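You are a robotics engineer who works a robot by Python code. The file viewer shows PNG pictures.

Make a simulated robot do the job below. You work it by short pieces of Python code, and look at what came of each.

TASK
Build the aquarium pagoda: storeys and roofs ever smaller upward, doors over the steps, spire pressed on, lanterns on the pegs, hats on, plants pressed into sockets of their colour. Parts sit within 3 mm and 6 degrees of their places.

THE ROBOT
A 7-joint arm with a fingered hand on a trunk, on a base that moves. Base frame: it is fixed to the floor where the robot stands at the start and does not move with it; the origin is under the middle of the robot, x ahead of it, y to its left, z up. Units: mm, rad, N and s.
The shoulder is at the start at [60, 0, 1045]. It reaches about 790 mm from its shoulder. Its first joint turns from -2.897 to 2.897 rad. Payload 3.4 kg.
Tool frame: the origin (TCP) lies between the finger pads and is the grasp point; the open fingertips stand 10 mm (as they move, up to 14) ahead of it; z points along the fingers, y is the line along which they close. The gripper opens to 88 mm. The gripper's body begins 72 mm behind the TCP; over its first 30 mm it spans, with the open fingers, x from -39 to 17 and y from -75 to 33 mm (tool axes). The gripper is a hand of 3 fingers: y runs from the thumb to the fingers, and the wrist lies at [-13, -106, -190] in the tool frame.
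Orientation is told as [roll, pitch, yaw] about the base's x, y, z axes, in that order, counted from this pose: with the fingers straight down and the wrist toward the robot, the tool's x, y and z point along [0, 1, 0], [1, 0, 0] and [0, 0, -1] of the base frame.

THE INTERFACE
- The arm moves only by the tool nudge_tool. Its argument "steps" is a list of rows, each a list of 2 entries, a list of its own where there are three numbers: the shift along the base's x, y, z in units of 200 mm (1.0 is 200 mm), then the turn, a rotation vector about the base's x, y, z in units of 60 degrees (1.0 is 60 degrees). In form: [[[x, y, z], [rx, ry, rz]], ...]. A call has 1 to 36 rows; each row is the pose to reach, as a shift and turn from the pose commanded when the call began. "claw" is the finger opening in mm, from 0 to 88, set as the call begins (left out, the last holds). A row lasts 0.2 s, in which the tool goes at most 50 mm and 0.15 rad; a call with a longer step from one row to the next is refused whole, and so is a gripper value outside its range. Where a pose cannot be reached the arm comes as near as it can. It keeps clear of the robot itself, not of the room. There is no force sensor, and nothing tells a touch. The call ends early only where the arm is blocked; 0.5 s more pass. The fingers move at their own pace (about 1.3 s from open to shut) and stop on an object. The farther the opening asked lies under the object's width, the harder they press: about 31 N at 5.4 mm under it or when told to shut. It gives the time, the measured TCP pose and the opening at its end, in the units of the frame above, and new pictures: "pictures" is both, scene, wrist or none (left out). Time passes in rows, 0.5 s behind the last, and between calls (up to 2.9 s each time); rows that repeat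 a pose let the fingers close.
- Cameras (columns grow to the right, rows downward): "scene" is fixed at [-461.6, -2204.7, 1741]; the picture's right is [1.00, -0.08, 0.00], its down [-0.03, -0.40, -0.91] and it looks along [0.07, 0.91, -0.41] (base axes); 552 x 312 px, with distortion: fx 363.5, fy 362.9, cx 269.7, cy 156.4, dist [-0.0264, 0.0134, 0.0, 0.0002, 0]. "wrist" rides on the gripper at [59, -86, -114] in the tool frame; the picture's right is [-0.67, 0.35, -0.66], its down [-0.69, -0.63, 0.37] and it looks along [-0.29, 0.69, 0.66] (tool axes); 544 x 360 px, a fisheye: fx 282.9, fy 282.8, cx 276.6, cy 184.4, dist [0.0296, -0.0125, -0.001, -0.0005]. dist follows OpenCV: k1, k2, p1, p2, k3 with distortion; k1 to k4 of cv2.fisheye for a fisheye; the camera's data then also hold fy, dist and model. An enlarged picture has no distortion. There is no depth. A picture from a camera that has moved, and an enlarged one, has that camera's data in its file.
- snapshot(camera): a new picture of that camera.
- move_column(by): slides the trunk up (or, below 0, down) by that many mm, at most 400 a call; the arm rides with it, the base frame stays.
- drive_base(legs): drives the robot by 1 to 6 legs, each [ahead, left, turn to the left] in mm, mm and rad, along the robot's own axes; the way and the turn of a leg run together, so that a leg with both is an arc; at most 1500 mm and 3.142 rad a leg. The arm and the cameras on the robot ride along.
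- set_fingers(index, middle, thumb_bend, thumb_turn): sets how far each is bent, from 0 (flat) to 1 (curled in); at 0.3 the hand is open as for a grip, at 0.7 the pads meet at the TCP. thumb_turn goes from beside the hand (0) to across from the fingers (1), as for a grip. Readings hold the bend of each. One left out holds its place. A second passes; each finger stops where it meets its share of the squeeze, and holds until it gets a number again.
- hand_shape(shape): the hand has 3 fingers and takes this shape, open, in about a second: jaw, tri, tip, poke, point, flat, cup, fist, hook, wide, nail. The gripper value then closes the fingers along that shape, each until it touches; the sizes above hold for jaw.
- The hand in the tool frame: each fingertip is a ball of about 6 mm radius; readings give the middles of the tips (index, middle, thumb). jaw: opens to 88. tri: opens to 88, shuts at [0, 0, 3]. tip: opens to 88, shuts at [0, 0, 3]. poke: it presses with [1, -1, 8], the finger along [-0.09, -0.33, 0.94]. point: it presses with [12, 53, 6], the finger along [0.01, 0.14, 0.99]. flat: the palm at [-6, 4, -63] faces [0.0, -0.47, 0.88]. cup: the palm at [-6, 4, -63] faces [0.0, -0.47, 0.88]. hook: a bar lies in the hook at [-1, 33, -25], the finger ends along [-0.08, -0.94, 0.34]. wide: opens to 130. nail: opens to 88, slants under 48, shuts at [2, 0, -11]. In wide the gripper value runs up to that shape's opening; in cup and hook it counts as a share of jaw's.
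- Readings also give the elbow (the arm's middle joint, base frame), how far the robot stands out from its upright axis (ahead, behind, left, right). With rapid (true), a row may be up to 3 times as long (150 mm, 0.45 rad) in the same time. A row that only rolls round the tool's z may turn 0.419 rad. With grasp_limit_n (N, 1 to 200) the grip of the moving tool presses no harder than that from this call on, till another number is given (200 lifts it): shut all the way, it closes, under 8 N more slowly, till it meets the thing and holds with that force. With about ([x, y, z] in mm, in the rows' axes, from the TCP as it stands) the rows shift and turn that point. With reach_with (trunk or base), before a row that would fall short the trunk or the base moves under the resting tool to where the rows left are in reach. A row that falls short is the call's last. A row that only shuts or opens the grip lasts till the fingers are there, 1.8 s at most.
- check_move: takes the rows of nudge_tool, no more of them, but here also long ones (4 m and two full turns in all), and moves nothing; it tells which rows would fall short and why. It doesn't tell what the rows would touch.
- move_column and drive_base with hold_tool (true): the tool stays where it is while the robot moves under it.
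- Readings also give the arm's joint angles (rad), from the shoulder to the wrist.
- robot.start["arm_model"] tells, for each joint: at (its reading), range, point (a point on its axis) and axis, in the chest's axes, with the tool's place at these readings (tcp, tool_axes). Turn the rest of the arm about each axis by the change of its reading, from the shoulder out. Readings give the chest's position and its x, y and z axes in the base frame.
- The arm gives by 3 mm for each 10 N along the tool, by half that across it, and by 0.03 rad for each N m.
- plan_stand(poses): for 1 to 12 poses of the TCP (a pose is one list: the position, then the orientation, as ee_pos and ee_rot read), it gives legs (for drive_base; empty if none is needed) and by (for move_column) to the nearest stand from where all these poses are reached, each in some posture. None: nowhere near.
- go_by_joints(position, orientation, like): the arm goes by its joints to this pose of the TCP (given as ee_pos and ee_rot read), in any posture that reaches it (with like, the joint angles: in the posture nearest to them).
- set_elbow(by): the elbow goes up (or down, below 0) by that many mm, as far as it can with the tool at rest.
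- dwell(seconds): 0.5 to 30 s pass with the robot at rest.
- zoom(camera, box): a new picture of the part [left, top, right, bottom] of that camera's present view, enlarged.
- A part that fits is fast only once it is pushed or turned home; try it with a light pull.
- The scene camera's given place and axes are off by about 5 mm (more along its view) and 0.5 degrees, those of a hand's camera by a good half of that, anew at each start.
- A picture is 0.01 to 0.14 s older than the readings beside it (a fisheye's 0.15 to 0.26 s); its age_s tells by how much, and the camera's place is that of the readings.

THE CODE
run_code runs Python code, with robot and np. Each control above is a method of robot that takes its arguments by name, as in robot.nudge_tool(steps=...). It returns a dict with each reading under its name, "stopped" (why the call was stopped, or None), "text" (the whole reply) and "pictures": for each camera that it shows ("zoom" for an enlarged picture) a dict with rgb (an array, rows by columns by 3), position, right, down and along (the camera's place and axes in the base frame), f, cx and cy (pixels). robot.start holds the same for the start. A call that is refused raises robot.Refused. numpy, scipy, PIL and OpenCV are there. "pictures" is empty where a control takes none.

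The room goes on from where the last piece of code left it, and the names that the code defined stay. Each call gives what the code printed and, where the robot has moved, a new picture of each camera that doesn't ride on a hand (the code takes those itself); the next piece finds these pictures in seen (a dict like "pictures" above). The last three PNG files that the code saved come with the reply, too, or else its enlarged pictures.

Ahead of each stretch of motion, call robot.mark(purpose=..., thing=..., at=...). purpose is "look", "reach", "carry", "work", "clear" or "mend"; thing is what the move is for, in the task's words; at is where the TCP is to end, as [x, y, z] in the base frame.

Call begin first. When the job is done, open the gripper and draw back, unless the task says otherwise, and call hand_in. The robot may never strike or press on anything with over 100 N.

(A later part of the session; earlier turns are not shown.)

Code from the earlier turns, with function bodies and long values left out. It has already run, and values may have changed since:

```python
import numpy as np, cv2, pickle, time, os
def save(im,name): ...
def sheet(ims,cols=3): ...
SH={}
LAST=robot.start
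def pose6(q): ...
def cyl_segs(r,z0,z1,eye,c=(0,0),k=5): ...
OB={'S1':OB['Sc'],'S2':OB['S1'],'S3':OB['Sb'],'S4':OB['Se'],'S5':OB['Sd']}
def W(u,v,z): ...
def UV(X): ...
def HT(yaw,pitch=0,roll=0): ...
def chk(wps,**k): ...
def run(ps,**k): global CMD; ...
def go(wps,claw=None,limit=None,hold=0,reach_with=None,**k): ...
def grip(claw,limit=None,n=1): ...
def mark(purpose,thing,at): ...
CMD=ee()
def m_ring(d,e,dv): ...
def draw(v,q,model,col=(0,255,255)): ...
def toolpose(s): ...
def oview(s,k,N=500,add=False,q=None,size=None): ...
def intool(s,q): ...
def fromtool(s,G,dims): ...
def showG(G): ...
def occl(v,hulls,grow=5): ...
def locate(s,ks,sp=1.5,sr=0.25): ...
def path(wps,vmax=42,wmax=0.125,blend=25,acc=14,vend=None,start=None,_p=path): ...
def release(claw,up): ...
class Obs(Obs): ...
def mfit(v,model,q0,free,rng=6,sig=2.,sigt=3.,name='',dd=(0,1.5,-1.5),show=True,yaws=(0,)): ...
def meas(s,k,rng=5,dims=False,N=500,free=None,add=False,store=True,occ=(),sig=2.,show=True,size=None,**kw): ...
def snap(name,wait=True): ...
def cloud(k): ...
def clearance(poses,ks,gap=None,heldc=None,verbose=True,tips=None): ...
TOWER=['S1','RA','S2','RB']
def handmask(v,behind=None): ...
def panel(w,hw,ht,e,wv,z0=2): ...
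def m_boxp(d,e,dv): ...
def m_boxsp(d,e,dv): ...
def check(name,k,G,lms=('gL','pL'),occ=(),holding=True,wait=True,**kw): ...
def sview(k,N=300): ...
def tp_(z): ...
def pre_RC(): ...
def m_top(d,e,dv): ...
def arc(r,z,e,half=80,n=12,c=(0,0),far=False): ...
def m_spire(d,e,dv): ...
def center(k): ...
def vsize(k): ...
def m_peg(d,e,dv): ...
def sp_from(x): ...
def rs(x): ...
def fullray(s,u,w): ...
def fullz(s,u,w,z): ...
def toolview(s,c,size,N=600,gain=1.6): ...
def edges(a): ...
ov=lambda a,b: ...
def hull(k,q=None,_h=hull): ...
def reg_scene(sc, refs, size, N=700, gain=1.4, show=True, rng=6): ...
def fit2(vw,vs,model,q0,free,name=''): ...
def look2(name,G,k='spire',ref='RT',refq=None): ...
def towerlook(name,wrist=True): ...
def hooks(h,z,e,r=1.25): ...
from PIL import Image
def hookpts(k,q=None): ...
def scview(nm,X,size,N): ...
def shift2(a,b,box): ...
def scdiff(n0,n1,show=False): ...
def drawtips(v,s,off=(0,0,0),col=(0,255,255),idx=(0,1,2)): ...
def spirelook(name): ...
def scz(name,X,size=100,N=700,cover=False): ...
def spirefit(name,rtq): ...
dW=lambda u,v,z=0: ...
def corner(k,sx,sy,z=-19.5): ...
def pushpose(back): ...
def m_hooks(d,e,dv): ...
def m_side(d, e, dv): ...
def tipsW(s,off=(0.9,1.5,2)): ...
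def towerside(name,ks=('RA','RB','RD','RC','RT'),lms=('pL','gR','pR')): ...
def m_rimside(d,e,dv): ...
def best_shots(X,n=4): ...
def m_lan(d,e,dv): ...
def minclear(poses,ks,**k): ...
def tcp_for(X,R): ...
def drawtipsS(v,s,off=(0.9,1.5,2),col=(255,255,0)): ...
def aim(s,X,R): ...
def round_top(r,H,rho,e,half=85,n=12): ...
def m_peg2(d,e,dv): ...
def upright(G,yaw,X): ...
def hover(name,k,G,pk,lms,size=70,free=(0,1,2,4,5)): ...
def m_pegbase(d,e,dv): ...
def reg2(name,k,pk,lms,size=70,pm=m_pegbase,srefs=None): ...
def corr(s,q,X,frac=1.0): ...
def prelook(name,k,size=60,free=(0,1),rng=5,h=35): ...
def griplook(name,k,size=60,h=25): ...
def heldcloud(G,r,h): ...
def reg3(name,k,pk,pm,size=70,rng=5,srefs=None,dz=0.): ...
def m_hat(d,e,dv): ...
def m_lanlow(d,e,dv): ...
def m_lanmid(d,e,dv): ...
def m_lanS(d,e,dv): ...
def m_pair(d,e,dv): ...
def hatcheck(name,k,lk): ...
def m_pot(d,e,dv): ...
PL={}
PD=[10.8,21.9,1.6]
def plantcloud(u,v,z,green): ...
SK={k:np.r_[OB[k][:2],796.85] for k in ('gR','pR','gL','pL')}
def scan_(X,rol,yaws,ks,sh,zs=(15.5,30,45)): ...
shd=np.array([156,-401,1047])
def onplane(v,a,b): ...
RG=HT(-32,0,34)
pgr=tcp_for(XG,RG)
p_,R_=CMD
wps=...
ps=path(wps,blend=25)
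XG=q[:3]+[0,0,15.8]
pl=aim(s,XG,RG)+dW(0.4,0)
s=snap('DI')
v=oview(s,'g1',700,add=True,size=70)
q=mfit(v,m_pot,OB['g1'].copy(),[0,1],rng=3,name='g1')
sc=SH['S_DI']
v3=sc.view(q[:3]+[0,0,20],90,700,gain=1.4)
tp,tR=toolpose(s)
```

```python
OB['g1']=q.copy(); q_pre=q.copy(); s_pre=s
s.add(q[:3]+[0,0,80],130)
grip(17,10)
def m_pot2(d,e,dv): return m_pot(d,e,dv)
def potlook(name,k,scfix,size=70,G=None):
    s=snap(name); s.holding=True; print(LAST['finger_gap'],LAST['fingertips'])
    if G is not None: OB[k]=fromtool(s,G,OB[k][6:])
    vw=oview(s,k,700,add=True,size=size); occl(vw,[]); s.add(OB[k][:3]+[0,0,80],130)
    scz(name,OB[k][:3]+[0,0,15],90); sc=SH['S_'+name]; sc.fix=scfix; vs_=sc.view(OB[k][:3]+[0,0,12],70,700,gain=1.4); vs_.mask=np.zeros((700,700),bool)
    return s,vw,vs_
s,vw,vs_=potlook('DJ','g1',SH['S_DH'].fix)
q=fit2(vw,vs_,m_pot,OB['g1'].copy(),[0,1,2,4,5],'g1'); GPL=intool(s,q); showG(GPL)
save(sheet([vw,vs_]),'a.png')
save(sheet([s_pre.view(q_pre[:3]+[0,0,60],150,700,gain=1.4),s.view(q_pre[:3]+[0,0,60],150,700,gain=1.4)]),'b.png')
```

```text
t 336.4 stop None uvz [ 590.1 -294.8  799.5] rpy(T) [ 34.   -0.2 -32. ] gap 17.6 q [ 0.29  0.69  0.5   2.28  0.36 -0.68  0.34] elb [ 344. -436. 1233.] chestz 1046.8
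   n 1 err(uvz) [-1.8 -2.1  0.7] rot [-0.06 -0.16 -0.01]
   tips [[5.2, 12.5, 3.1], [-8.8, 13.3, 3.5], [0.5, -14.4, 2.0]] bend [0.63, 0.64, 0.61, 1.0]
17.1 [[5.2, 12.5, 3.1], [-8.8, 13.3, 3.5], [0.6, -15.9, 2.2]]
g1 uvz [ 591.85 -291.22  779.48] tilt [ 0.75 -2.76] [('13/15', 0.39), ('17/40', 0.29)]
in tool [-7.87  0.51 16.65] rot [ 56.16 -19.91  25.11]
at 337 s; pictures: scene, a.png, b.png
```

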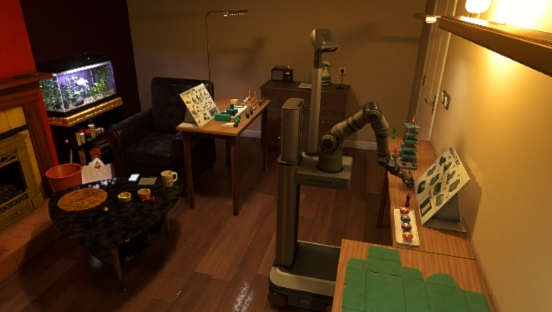

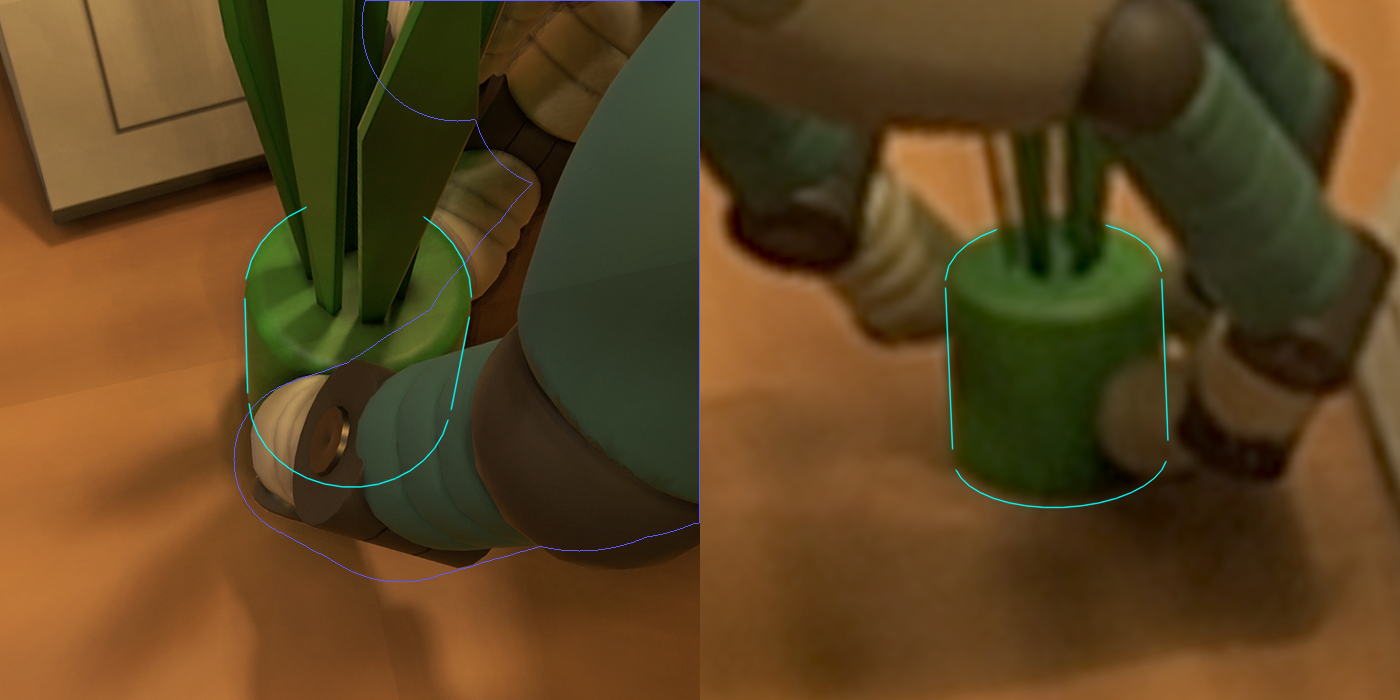

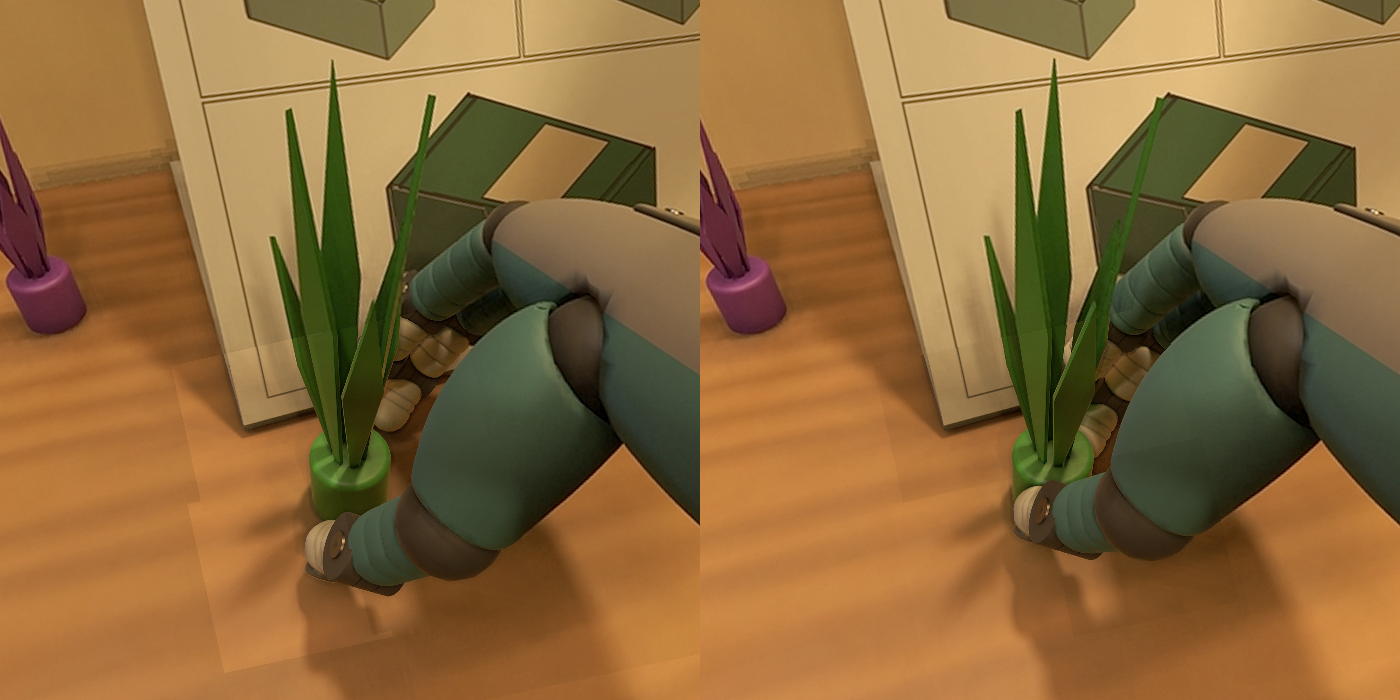

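```python
def rayv(v,a,b):
    o=v.s.pose()[0]; d=v.onz(a,b,700 if True else 0)-o; d=d/np.linalg.norm(d)
    c=v.onz(350,350,700)-o
    return o,(d if d@c>0 else -d)
def tri2(r1,r2):
    (o1,d1),(o2,d2)=r1,r2; A=np.stack([d1,-d2],1); t=np.linalg.lstsq(A,o2-o1,rcond=None)[0]; a=o1+d1*t[0]; b=o2+d2*t[1]; return (a+b)/2,np.linalg.norm(a-b)
vA=s_pre.view(q_pre[:3]+[0,0,60],150,700,gain=1.4); vB=SH['DB'].view(W(592,-290,840),170,700,gain=1.4)
dB=q_pre[:3]-PL['g1'][:3]
for a in ((332,61),(289,110),(432,96),(272,237)):
    for b in ((296,166),(388,148),(330,238),(419,284),(309,311)):
        o,d=rayv(vB,*b); X,e=tri2(rayv(vA,*a),(o+dB,d)); Y=UV(X-q_pre[:3])
        if e<2 and np.hypot(Y[0],Y[1])<25: print(a,b,Y.round(1),round(e,2))
COR=dW(-0.5,1.8,0)
for yw in (-10,0,10):
    ph,Rh=upright(GPL,yw,SK['gR']+[0,0,15]); print(yw,minclear([(ph-[0,0,11],Rh),(ph,Rh)],TOWER+['l1','p2'],gap=30))
ph,Rh=upright(GPL,0,SK['gR']+[0,0,15])
def heldplant(G,green): return (plantcloud(0,0,0,green)-W(0,0,0))@G[1].T+G[0]
p_,R_=CMD
wps=[(p_+dW(-3,0,28),R_),(W(592,-225,850),HT(-24,0,33)),(ph+dW(-8,-45,14)+COR,Rh),(ph+COR,Rh)]
ps=path(wps,blend=22); print(len(ps))
clearance([(p-COR,R) for p,R in ps],TOWER+['board','l1','p2'],gap=17,heldc=heldplant(GPL,True))
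chk(wps)
```

```text
(332, 61) (296, 166) [-11.7   6.  121.5] 1.47
(332, 61) (388, 148) [ 12.2  -1.2 114.2] 0.31
(289, 110) (296, 166) [ -5.3  10.8 114.7] 0.54
(272, 237) (330, 238) [ 8.9 12.3 85.6] 0.13
-10 (21.9, 'RC', 'cam')
0 (26.0, 'table', 'finger')
10 (23.9, 'RA', 'finger')
10
clear: {'table': (14.5, 'held', 0), 'board': (25.3, 'held', 0), 'RD': (26.9, 'held', 9), 'RA': (27.2, 'held', 9), 'RB': (28.4, 'held', 9), 'RC': (36.6, 'cam', 9), 'p2': (44.5, 'finger', 4)}
10 rows: every row is in reach
fingertips at the last pose, as now bent (base frame): [[606.0, -252.0, 830.0], [602.0, -263.0, 823.0], [577.0, -247.0, 829.0]]
at 337 s; pictures: scene
```

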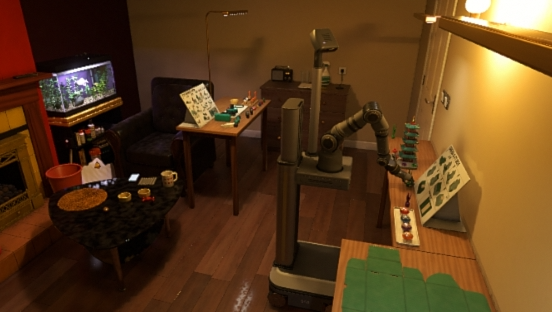

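```python
TIPS={'g1':np.array([dW(12.2,-1.2,114.2),dW(-5.3,10.8,114.7),dW(8.9,12.3,85.6)])}
def m_leaf(k):
    def f(v,q):
        p,R=pose6(q)
        for t in TIPS[k]:
            c=p+R@t; v.line(np.array([c-[0,0,3],c,c+[0,0,0.1]]),(255,0,255))
    return f
OB['g1']=q.copy()
mark('carry','green plant',ph-[0,0,11])
go(wps,blend=22,acc=8,vmax=36)
s,vw,vs_=potlook('DK','g1',SH['S_BZ'].fix,G=GPL,size=80)
draw(vw,OB['g1'],m_pot); draw(vw,OB['gR'],m_ring,(255,255,0))
vl=s.view(OB['g1'][:3]+[0,0,60],170,700,gain=1.4); m_leaf('g1')(vl,OB['g1'])
r=robot.snapshot(camera='wrist'); Image.fromarray(r['pictures']['wrist']['rgb']).resize((1088,720)).save('b.png')
save(sheet([vw,vs_,vl]),'a.png')
```

```text
t 340.6 stop None uvz [642.6 -41.8 829.1] rpy(T) [31.6  1.3  0.3] gap 16.3 q [-0.42  0.87  0.2   1.53  0.72 -0.08 -0.06] elb [ 355. -302. 1191.] chestz 1046.8
   n 13 err(uvz) [-1.6 -2.1 -1.1] rot [ 0.01  0.18 -0.02]
16.3 [[5.3, 14.0, 3.6], [-9.3, 13.4, 3.9], [-0.3, -16.5, 2.1]]
at 341 s; pictures: scene, b.png
```

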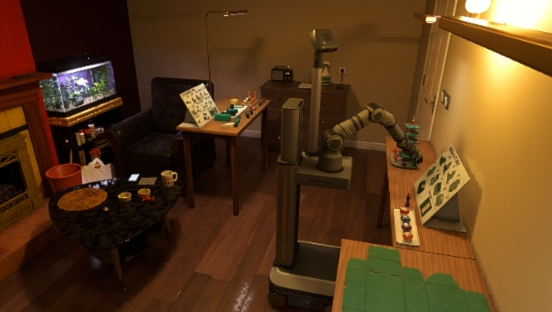

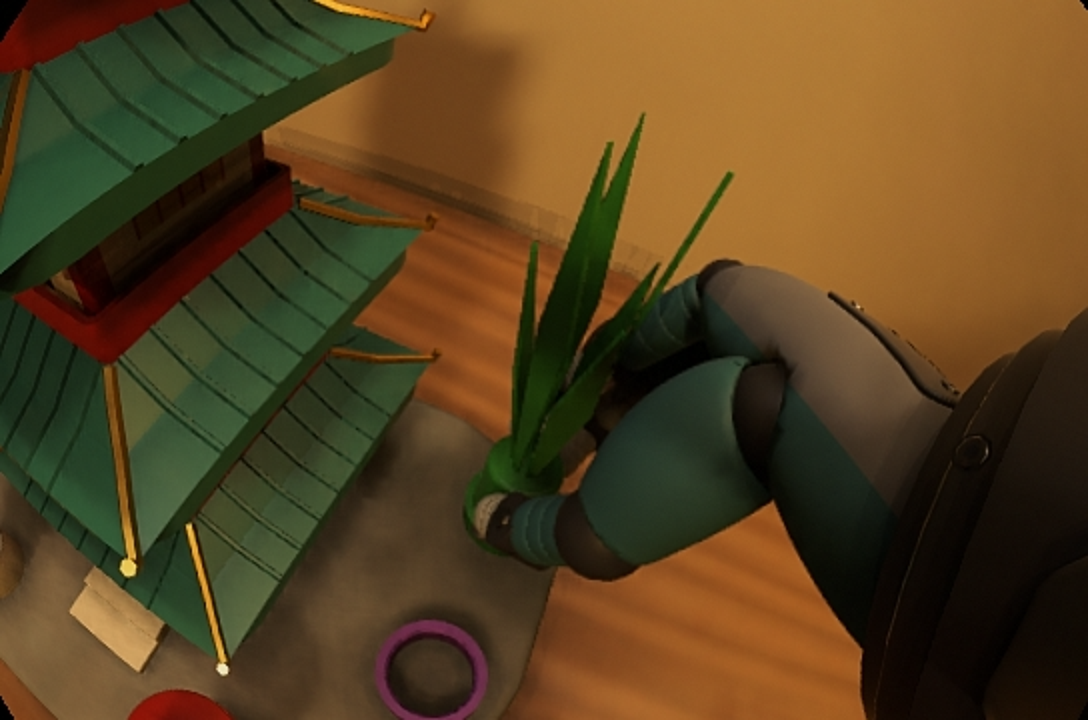

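```python
s=SH['DK']; sc=SH['S_DK']
v,qq=meas(s,'pR',add=True,rng=5,free=[0,1,2],sig=1.5); locate(s,['pR'],sp=2.5,sr=0.1)
OB['g1']=fromtool(s,GPL,PD)
sc.add(OB['pR'][:3],60); reg_scene(sc,[(OB['pR'],m_ring)],50,rng=4)
def potviews(name,k,sk,size=70):
    s=SH[name]; sc=SH['S_'+name]
    vw=s.view(OB[k][:3]+[0,0,10],size,700,gain=2.2); vw.mask=np.zeros((700,700),bool)
    vs_=sc.view(OB[k][:3]+[0,0,6],70,700,gain=2.0); vs_.mask=np.zeros((700,700),bool)
    return vw,vs_
vw,vs_=potviews('DK','g1','gR'); vw2,vs2=potviews('DK','g1','gR')
for v in (vw,vs_): draw(v,OB['g1'],m_pot); draw(v,OB['gR'],m_ring,(255,255,0))
save(sheet([vw,vs_,vw2,vs2],cols=2),'a.png')
vl=s.view(OB['g1'][:3]+[0,0,60],170,700,gain=1.4); m_leaf('g1')(vl,OB['g1']); save(sheet([vl]),'b.png')
print(UV(OB['g1'][:3]-SK['gR']).round(2),OB['g1'][3:6])
```

```text
DK:pR uvz [586.94 -40.31 806.54] yawT 0.00 [0. 0.]  inl 45/48 med 0.13
locate DK [ 0.18 -0.71 -0.6 ] [ 0. -0.  0.] sd [0.07 0.1  0.25 0.1  0.1  0.1 ] [('pR', 0.13)]
scene reg med 0.55 n 21
[-2.08 -0.9  14.47] [32.24  0.19  0.09]
at 341 s; pictures: a.png, b.png
```

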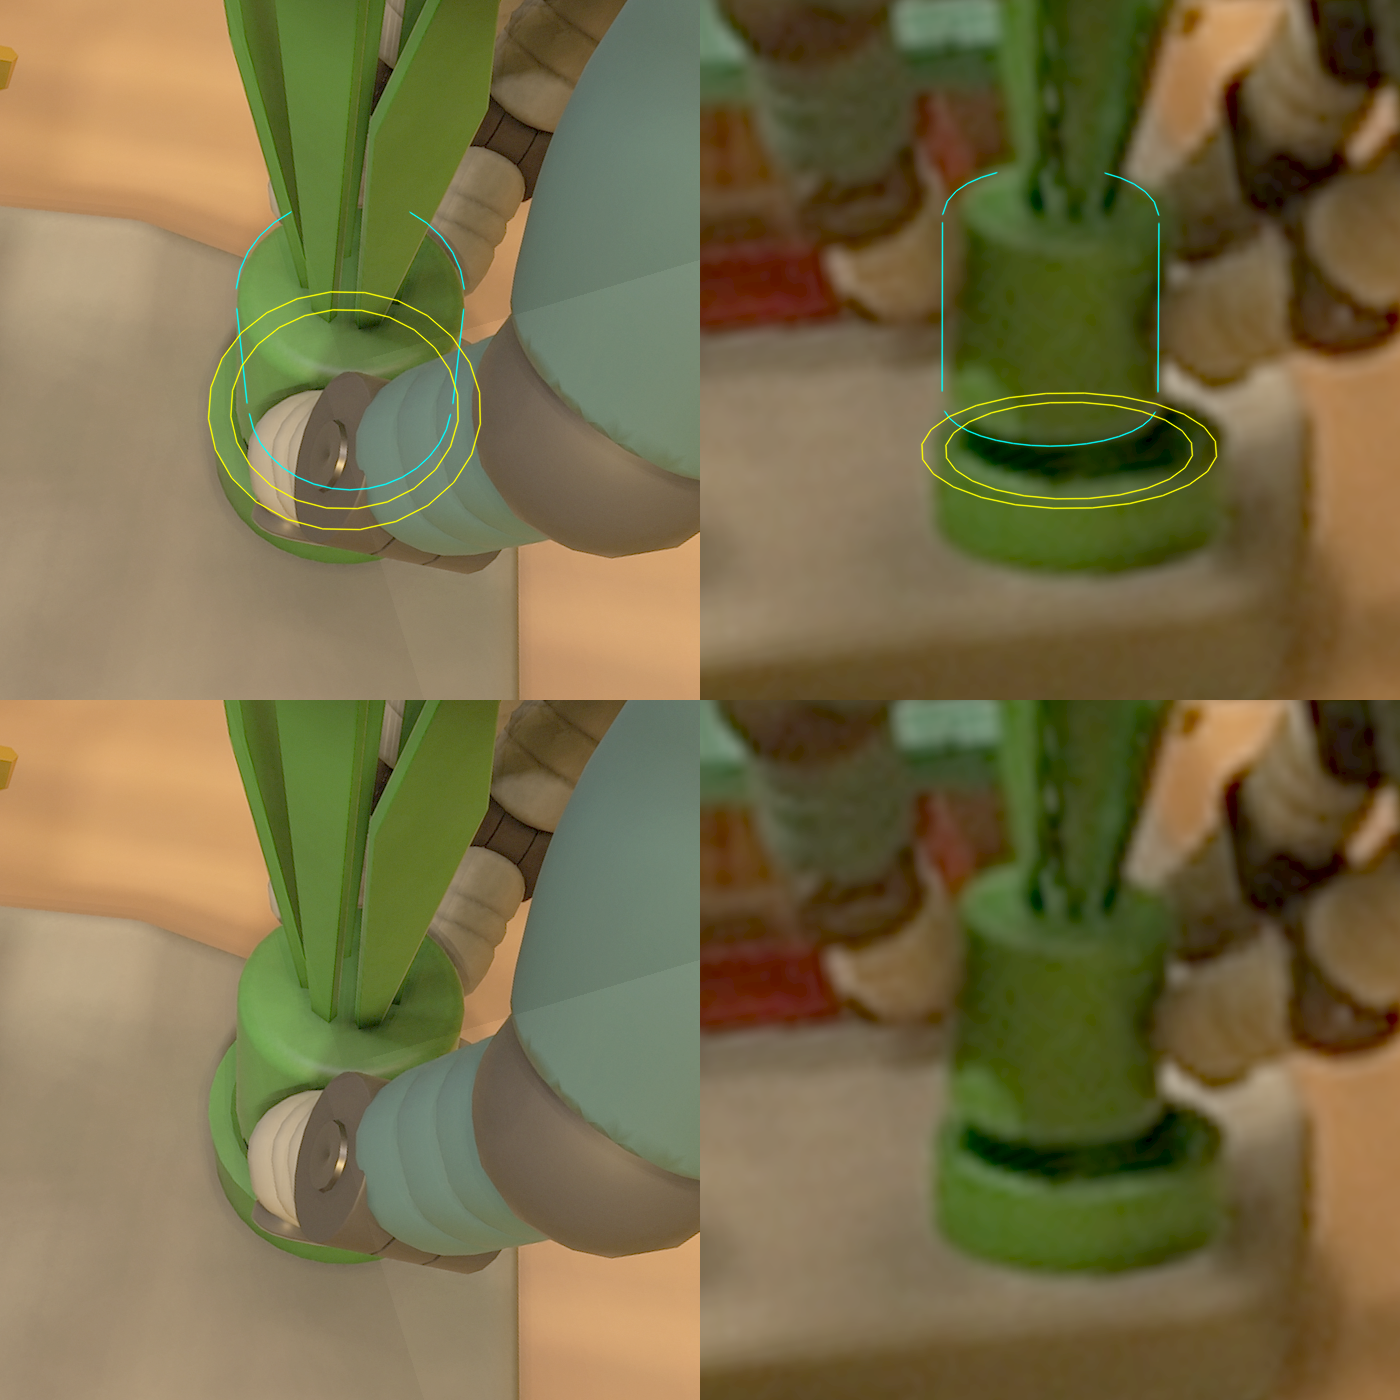

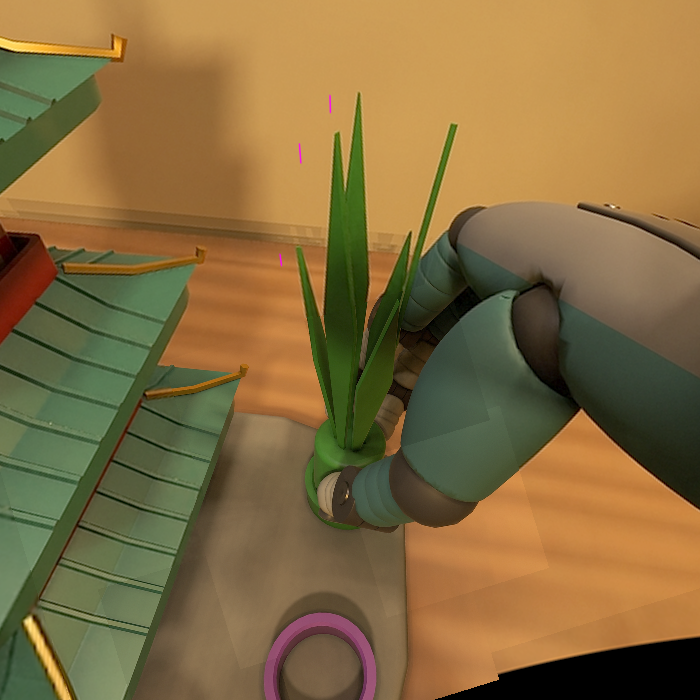

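```python
def m_sock(d,e,dv): return cyl_segs(14.7,-8,-1,e,k=5)+arc(14.7,-9,e,75,12)+arc(14.7,0,e,100,16)
def m_potall(d,e,dv):
    r,H,rho=d[:3]; top=round_top(r,H,rho,e,half=100,n=20); top=top[:7]+top[-7:]
    return arc(r-0.15,0.1,e,80,16)+cyl_segs(r,1.5,H-rho-0.5,e,k=7)+top
from scipy.optimize import least_squares
def fingermask(v,s,r=7.0):
    N=v.im.shape[0]; m=np.zeros((N,N),np.uint8); e=v.s.pose()[0]
    return m.astype(bool)
def potfit(name,k,sk,tips=None,vl=None,size=70,wmask=None):
    s=SH[name]; q=OB[k].copy()
    for it,win in enumerate((14,9,6,4)):
        OB[k]=q; vw,vs_=potviews(name,k,sk,size)
        if wmask is not None: vw.mask=wmask(vw)
        O=[Obs(vw,q,m_potall,win,minc=2.5),Obs(vs_,q,m_potall,win+2,minc=2.)]
        q0=q.copy()
        def res(x):
            qq=q0.copy(); qq[:6]=x; r=[O[0].res(qq),O[1].res(qq)*0.6]
            if tips is not None:
                p,R=pose6(qq); r.append(np.concatenate([(np.ravel(vl.proj(p+R@t))[:2]-px)*0.6 for t,px in zip(TIPS[k],tips) if px is not None]))
            r.append((x[:3]-q0[:3])/3); r.append((x[3:]-q0[3:6])/8)
            return np.concatenate(r)
        if it==0 and tips is not None:
            # start from the tips alone, the pot's top held
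            top0=pose6(q0)[0]+pose6(q0)[1][:,2]*19
            def r0(x):
                qq=q0.copy(); qq[:6]=x; p,R=pose6(qq)
                return np.r_[np.concatenate([(np.ravel(vl.proj(p+R@t))[:2]-px)*0.6 for t,px in zip(TIPS[k],tips) if px is not None]),(p+R[:,2]*19-top0)*3,(x[3:]-q0[3:6])/4]
            q[:6]=least_squares(r0,q0[:6]).x; continue
        o=least_squares(res,q0[:6],loss='cauchy',f_scale=1.5); q=q0.copy(); q[:6]=o.x
    OB[k]=q; vw,vs_=potviews(name,k,sk,size)
    for v in (vw,vs_): draw(v,q,m_potall); draw(v,OB[sk],m_sock,(255,255,0))
    G=intool(s,q); p,R=pose6(q)
    print(name,'from seat',UV(q[:3]-SK[sk]).round(2),'lean deg (u,v)',np.degrees(UV(R[:,2])[:2]).round(1),'inl',[int((abs(o_.res(q))<2).sum()) for o_ in O],'tool-cmd',UV(toolpose(s)[0]-s.cmd[0]).round(2))
    if tips is not None: print(' tip res',[(np.ravel(vl.proj(p+R@t))[:2]-px).round(1) for t,px in zip(TIPS[k],tips) if px is not None])
    save(sheet([vw,vs_]),'a.png'); return q,G
reg_scene(sc,[(OB['gR'],m_sock)],50,rng=3)
q,G2=potfit('DK','g1','gR',tips=[(359,93),(337,132),(299,248)],vl=vl)
```

```text
scene reg med 0.52 n 19
DK from seat [-2.75  0.18 12.77] lean deg (u,v) [ 3.7 -2.9] inl [26, 15] tool-cmd [-1.51 -2.72 -0.53]
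 tip res [array([0.5, 5. ]), array([0.4, 3.3]), array([ 0.8, -0.1])]
at 341 s; pictures: a.png
```

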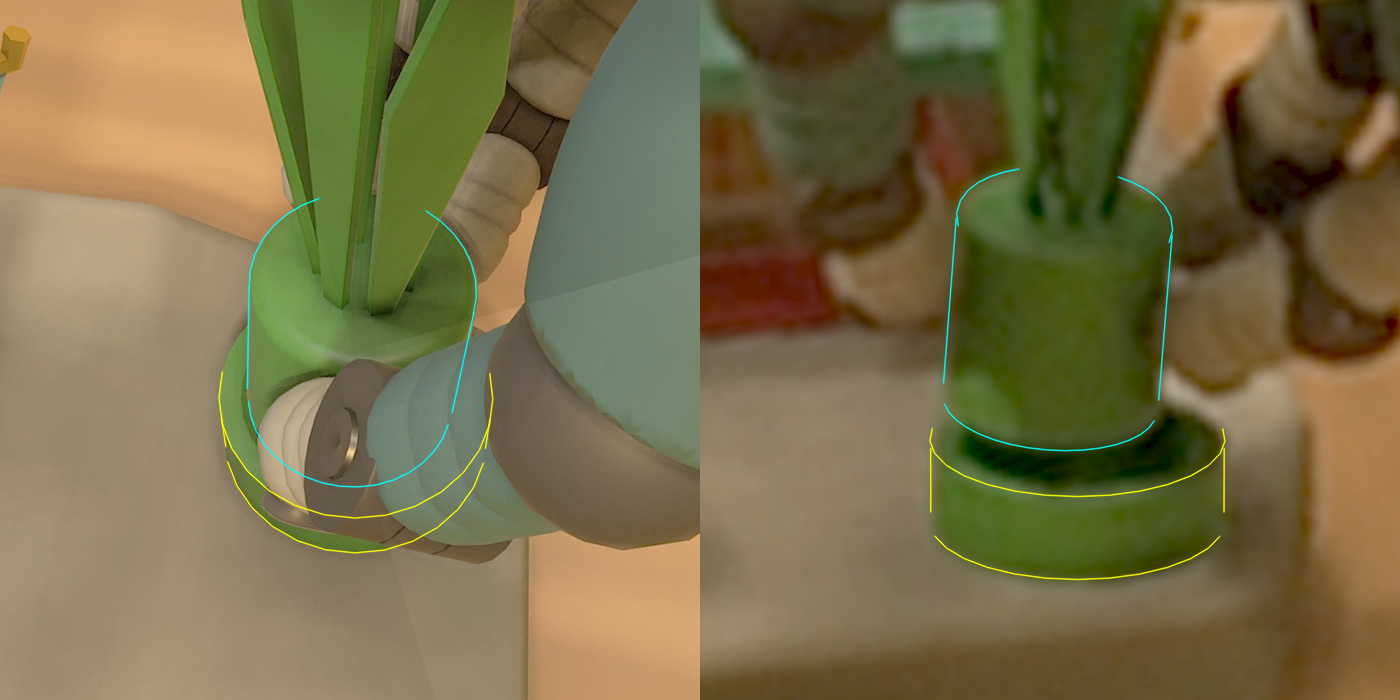

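```python
GPL=G2; s=SH['DK']
P=[corr(s,q,SK['gR']+dW(0.2,0,z),frac=f) for z,f in ((12.3,0.5),(11.3,0.9),(10,0.9),(8,0.9),(6,0.9))]
P[0]=((P[0][0]+CMD[0])/2,P[0][1])
run(P)
def potshot(name,k,sk,G,lms):
    s=snap(name); s.holding=True; print(LAST['finger_gap'],LAST['fingertips'])
    for l in lms: meas(s,l,add=True,rng=5,free=[0,1,2],sig=1.5,show=False)
    if lms: locate(s,list(lms),sp=2.5,sr=0.1)
    if G is not None: OB[k]=fromtool(s,G,PD)
    s.add(OB[k][:3]+[0,0,10],75); s.add(OB[k][:3]+[0,0,75],130)
    scz(name,OB[k][:3]+[0,0,10],80); sc=SH['S_'+name]; reg_scene(sc,[(OB[sk],m_sock)],50,rng=3)
    vl=s.view(OB[k][:3]+[0,0,60],170,700,gain=1.4)
    if k in TIPS: m_leaf(k)(vl,OB[k])
    save(sheet([vl]),'b.png'); return s,vl
s,vl=potshot('DL','g1','gR',GPL,['pR'])
q,G2=potfit('DL','g1','gR')
```

```text
t 342.4 stop None uvz [643.3 -40.1 823.5] rpy(T) [29.1 -1.9  0.4] gap 16.3 q [-0.47  0.88  0.16  1.54  0.72 -0.14 -0.07] elb [ 351. -292. 1189.] chestz 1046.8
   n 5 err(uvz) [-2.8 -1.1 -0. ] rot [0.16 0.23 0.02]
16.3 [[5.3, 14.0, 3.6], [-9.3, 13.4, 3.9], [-0.3, -16.5, 2.1]]
locate DL [ 1.36 -0.82 -0.32] [-0. -0.  0.] sd [0.07 0.1  0.23 0.1  0.1  0.1 ] [('pR', 0.1)]
scene reg med 0.54 n 16
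DL from seat [-0.94  1.41  7.62] lean deg (u,v) [-0.  -4.9] inl [23, 11] tool-cmd [-2.47 -2.63  0.28]
at 343 s; pictures: scene, b.png, a.png
```

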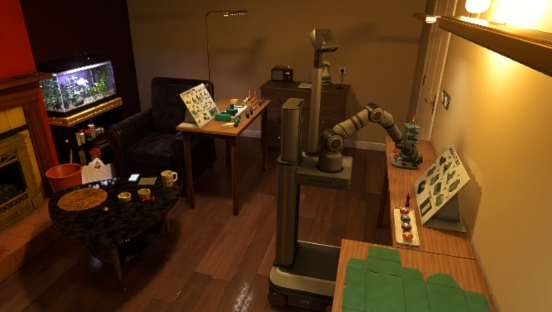

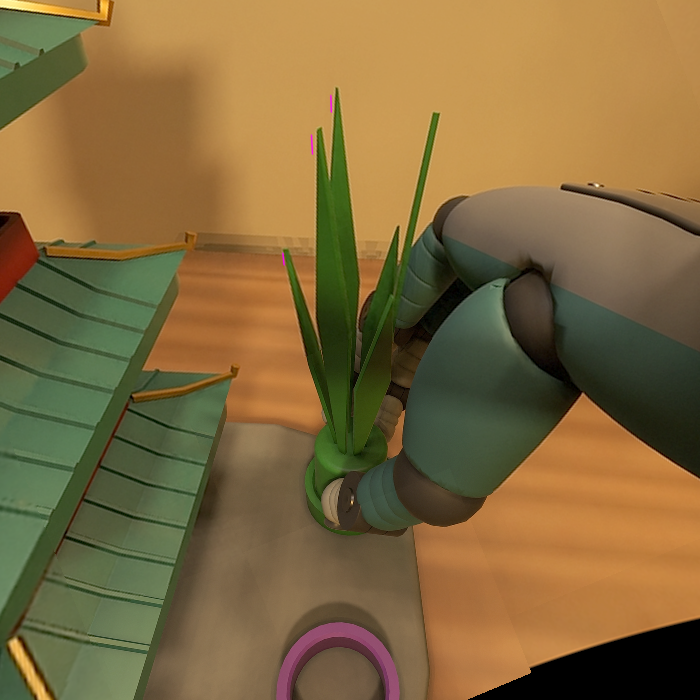

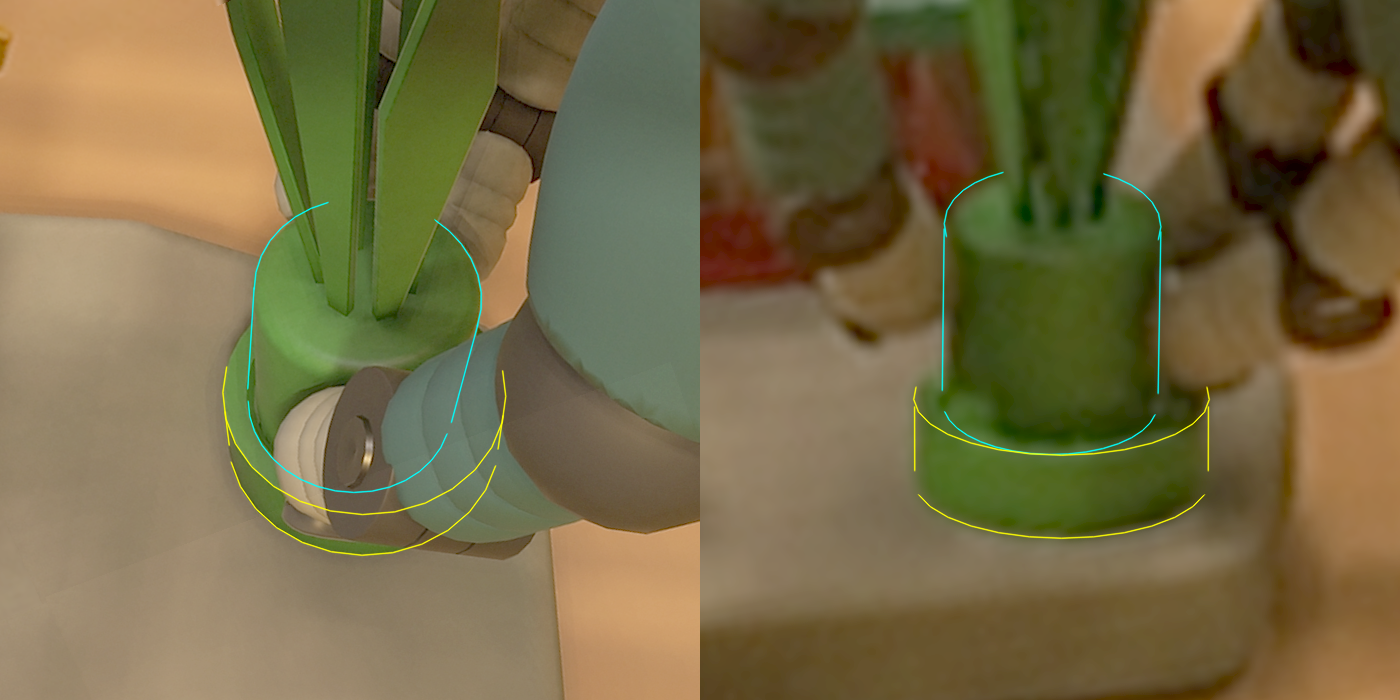

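```python
OB['g1']=fromtool(SH['DL'],GPL,PD)
q,G2=potfit('DL','g1','gR',tips=[(337,88),(319,128),(285,250)],vl=vl)
for t in tipsW(SH['DL'],(0.9,1.5,1)): print(UV(t-SK['gR']).round(1))
print(G2[0]-GPL[0])
```

```text
DL from seat [-1.56  0.27  7.57] lean deg (u,v) [ 1.2 -1.1] inl [22, 15] tool-cmd [-2.47 -2.63  0.28]
 tip res [array([-0.4,  2.6]), array([ 0.4, -0.5]), array([ 1.2, -1.2])]
[14.2  5.6 26.5]
[13.9 -7.  19.1]
[-16.2  -0.2  24. ]
[ 0.47 -0.77 -0.62]
at 343 s; pictures: a.png
```

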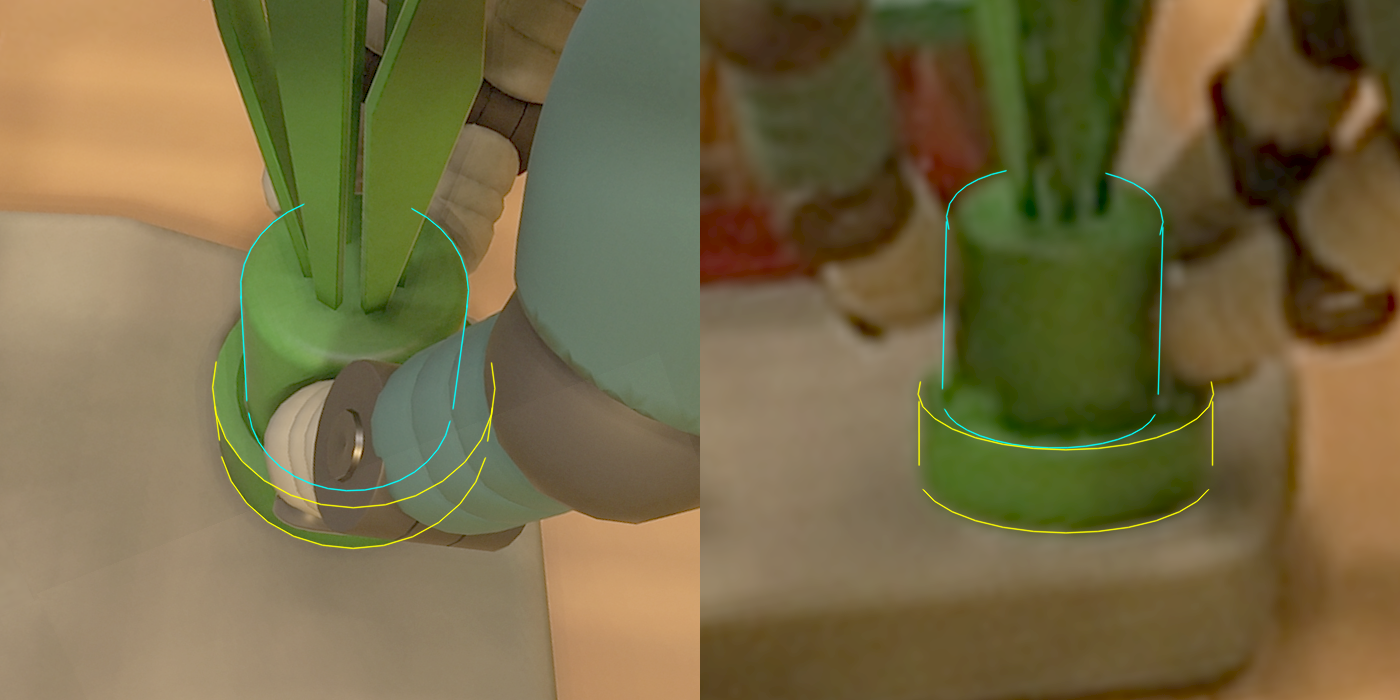

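```python
GPL=G2; p_,R_=CMD
run([(p_+dW(1.0,0,-0.6),R_),(p_+dW(1.1,0,-2.4),R_),(p_+dW(1.1,0,-4.2),R_)])
s,vl=potshot('DM','g1','gR',GPL,['pR'])
vw,vs_=potviews('DM','g1','gR'); draw(vw,OB['g1'],m_potall); draw(vs_,OB['g1'],m_potall); save(sheet([vw,vs_]),'a.png'); print(UV(OB['g1'][:3]-SK['gR']).round(2))
for t in tipsW(s,(0.9,1.5,1)): print(UV(t-SK['gR']).round(1))
```

```text
t 343.7 stop None uvz [644.6 -40.6 820.2] rpy(T) [29.2 -1.9  0.4] gap 16.3 q [-0.47  0.89  0.16  1.53  0.72 -0.14 -0.07] elb [ 352. -295. 1185.] chestz 1046.8
   n 3 err(uvz) [-2.5 -1.7  0.9] rot [0.27 0.23 0.03]
16.3 [[5.3, 14.0, 3.6], [-9.3, 13.4, 3.9], [-0.3, -16.5, 2.1]]
locate DM [ 0.19 -0.98 -0.86] [-0. -0.  0.] sd [0.07 0.1  0.23 0.1  0.1  0.1 ] [('pR', 0.09)]
scene reg med 0.42 n 10
[-0.07  0.25  4.36]
[15.6  5.6 23.3]
[15.4 -7.  15.9]
[-14.8  -0.2  20.8]
at 344 s; pictures: scene, b.png, a.png
```

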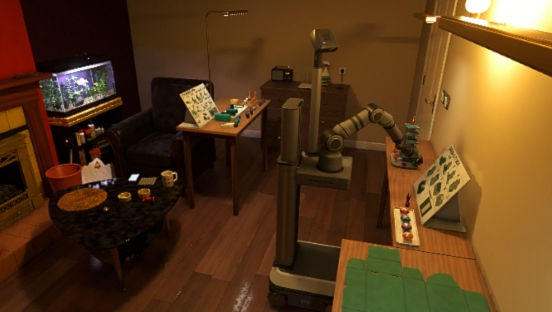

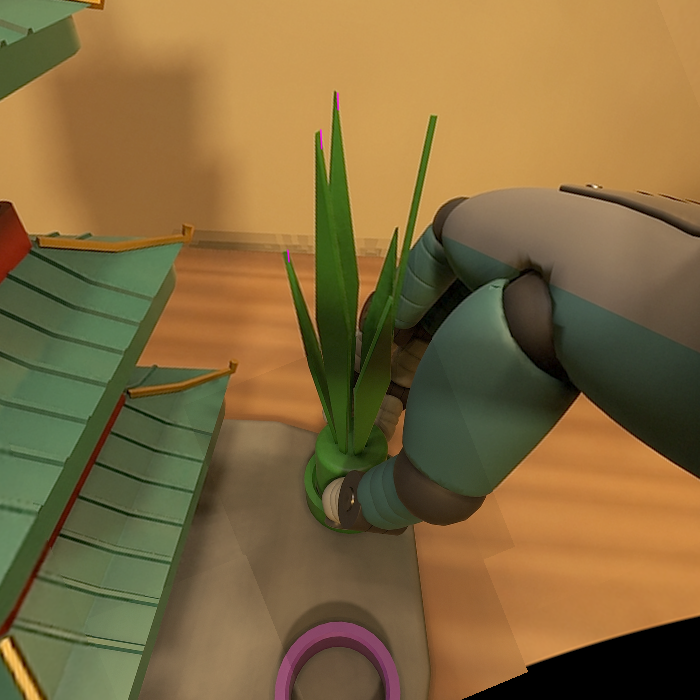

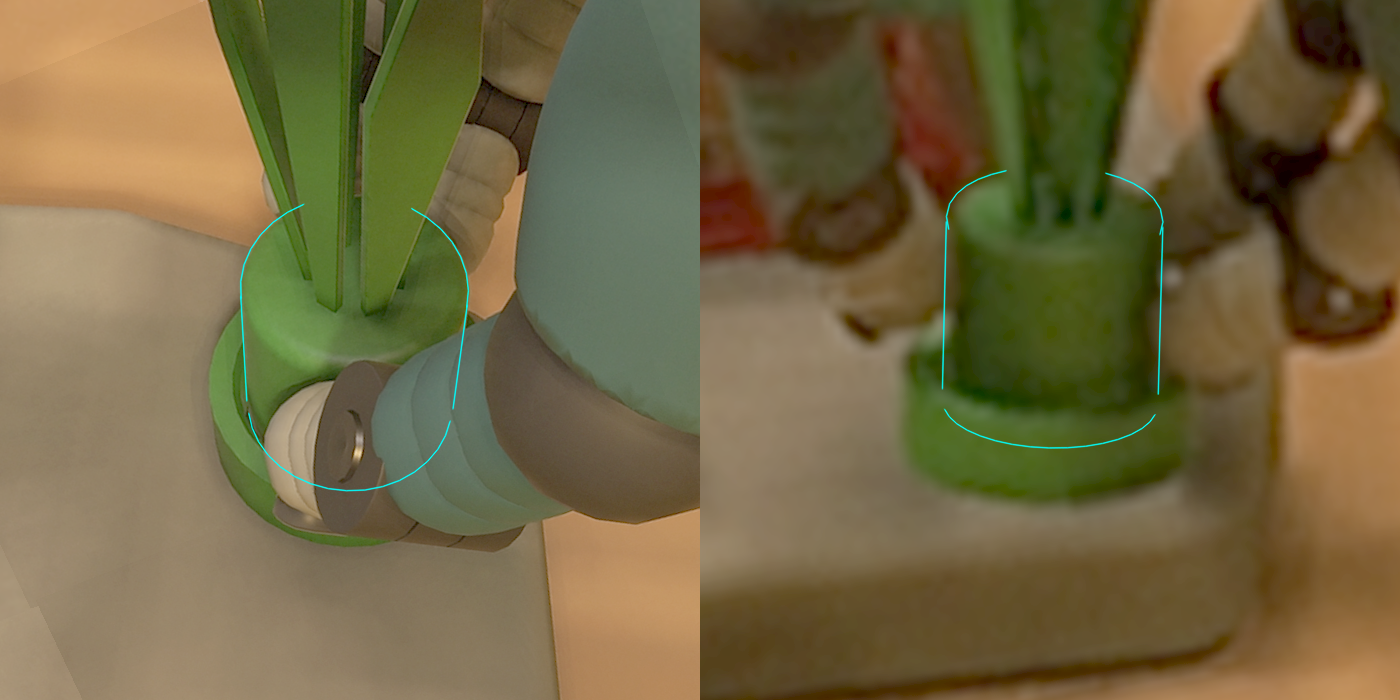

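```python
s=SH['DM']; tp,tR=toolpose(s); DOFF=CMD[0]-tp
TOFF=np.array([0.9,1.5,1.0])
def presspose(sk,yaw,roll,h,gap=11):
    a=gap/2+6; th=np.array([0,-a-0.5,2.5])+TOFF; f=(np.array([-9.2,a-0.5,3.3]) if roll>0 else np.array([5,a-0.5,3.3]))+TOFF
    best=min(np.arange(-20,20,0.25),key=lambda p:abs((HT(yaw,p,roll)@(th-f))[2])); R=HT(yaw,best,roll)
    return SK[sk]+[0,0,h]-R@((th+f)/2),R,best
pp,Rp,pit=presspose('gR',0,31,22+1+5.5+2.5); print(pit,UV(pp),UV(pp+DOFF-CMD[0]))
print(clearance([(pp,Rp),(pp-[0,0,4],Rp)],TOWER+['l1','p2'],gap=26,verbose=False))
mark('work','green plant',pp-[0,0,8])
release(27,0)
s,vl=potshot('DN','g1','gR',None,['pR'])
OB['g1'][:3]=SK['gR']+[0,0,1]; q,G2=potfit('DN','g1','gR')
```

```text
13.25 [642.72 -38.28 832.73] [-2.34  3.28 12.13]
{'S1': (50.4, 'finger', 1), 'RA': (23.5, 'finger', 0), 'S2': (56.4, 'finger', 0), 'RB': (42.4, 'finger', 0), 'S3': (77.5, 'finger', 0), 'RD': (45.4, 'cam', 1), 'S4': (83.0, 'cam', 0), 'RC': (56.9, 'cam', 0), 'S5': (95.1, 'cam', 0), 'RT': (87.0, 'cam', 0), 'l1': (65.4, 'finger', 1), 'p2': (115.6, 'palm', 1), 'wall': (132.7, 'finger', 1), 'table': (35.1, 'finger', 1)}
t 346.0 stop None uvz [644.6 -40.6 820. ] rpy(T) [29.1 -1.9  0.4] gap 26.9 q [-0.47  0.89  0.16  1.53  0.72 -0.14 -0.07] elb [ 352. -295. 1185.] chestz 1046.8
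   n 4 err(uvz) [-2.5 -1.6  0.7] rot [0.16 0.23 0.02]
26.9 [[4.3, 19.4, 3.5], [-9.1, 19.2, 4.1], [0.2, -19.4, 2.9]]
locate DN [ 0.21 -0.93 -0.85] [-0. -0.  0.] sd [0.07 0.1  0.23 0.1  0.1  0.1 ] [('pR', 0.1)]
scene reg med 0.39 n 22
DN from seat [-1.6   0.53  1.57] lean deg (u,v) [ 5.  -1.4] inl [18, 13] tool-cmd [-2.15 -2.48  1.06]
at 347 s; pictures: scene, b.png, a.png
```

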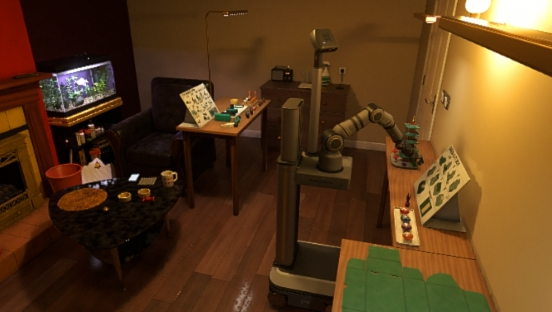

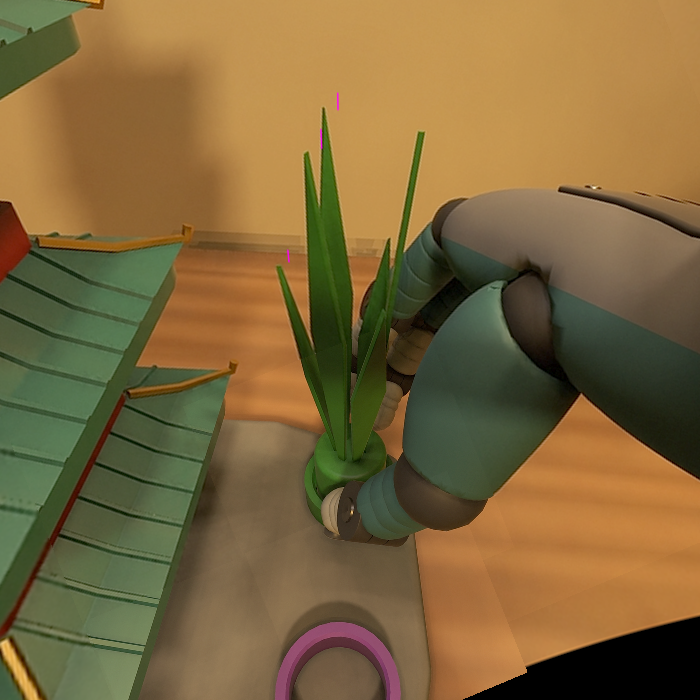

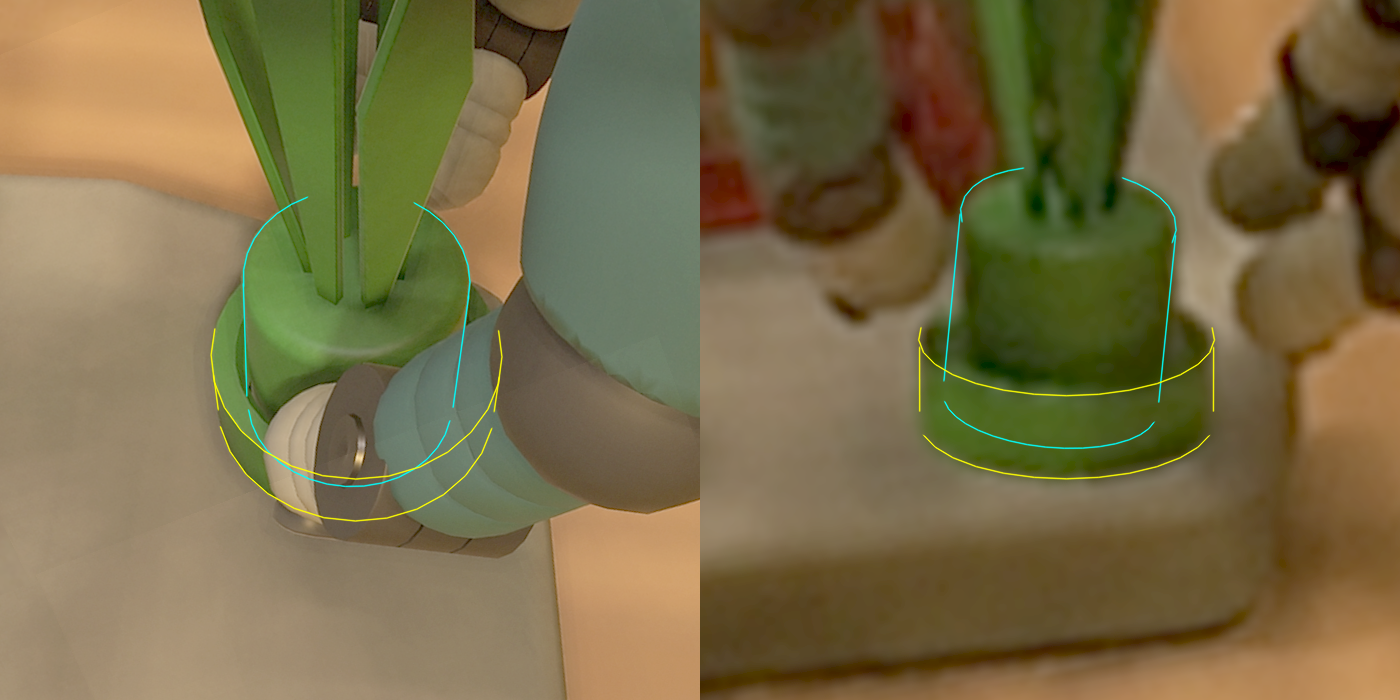

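```python
OB['g1'][:3]=SK['gR']+[0,0,1]; OB['g1'][4:6]=0
q,G2=potfit('DN','g1','gR',tips=[(324,108),(306,152),(278,266)],vl=vl); q_loose=q.copy()
p_,R_=CMD; tp,tR=toolpose(SH['DN']); DOFF=CMD[0]-tp
go([(pp+DOFF,Rp)],vmax=7,wmax=0.07,acc=4)
grip(11,10)
def presslook(name,k,sk,lms):
    s,vl=potshot(name,k,sk,None,lms)
    vw,vs_=potviews(name,k,sk); drawtips(vw,s,TOFF,(255,255,0)); drawtipsS(vs_,s,TOFF); draw(vs_,OB[sk],m_sock); save(sheet([vw,vs_]),'a.png')
    for t in tipsW(s,TOFF): d=UV(t-SK[sk]); print(d.round(1),'r %.1f'%np.hypot(d[0],d[1]))
    print('give',UV(np.array(LAST['ee_pos'])-CMD[0]).round(1)); return s,vl
s,vl=presslook('DO','g1','gR',['pR'])
```

```text
DN from seat [-0.73  0.03  1.49] lean deg (u,v) [2.  0.3] inl [22, 14] tool-cmd [-2.15 -2.48  1.06]
 tip res [array([-0.6,  0.6]), array([ 0.5, -6.9]), array([ 1.9, -4.4])]
t 347.9 stop None uvz [643.3 -36.9 832.2] rpy(T) [ 31.1 -13.4  -0. ] gap 26.9 q [-0.32  0.91  0.39  1.65  0.47 -0.48 -0.02] elb [ 367. -316. 1180.] chestz 1046.7
   n 4 err(uvz) [-1.6 -1.1  0.5] rot [ 0.05 -0.16 -0.03]
t 349.7 stop None uvz [642.8 -35.8 831.3] rpy(T) [ 31.1 -13.3  -0. ] gap 11.9 q [-0.32  0.91  0.39  1.66  0.47 -0.48 -0.02] elb [ 368. -320. 1185.] chestz 1047.2
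   n 1 err(uvz) [-2.1  0.  -0.4] rot [ 0.05 -0.04 -0.03]
   tips [[5.3, 8.9, 1.2], [-9.1, 9.9, 2.9], [0.6, -11.0, 2.5]] bend [0.7, 0.67, 0.65, 1.0]
11.1 [[5.3, 8.9, 1.2], [-9.9, 9.9, 3.1], [0.6, -11.0, 2.5]]
locate DO [-0.26 -0.49 -0.83] [-0.  0.  0.] sd [0.14 0.11 0.27 0.1  0.1  0.1 ] [('pR', 0.13)]
scene reg med 0.65 n 20
[ 7.9  8.3 39. ] r 11.5
[11.1 -3.7 29.9] r 11.7
[-10.7   5.   30.9] r 11.8
give [-1.9 -0.  -0.3]
at 350 s; pictures: scene, b.png, a.png
```

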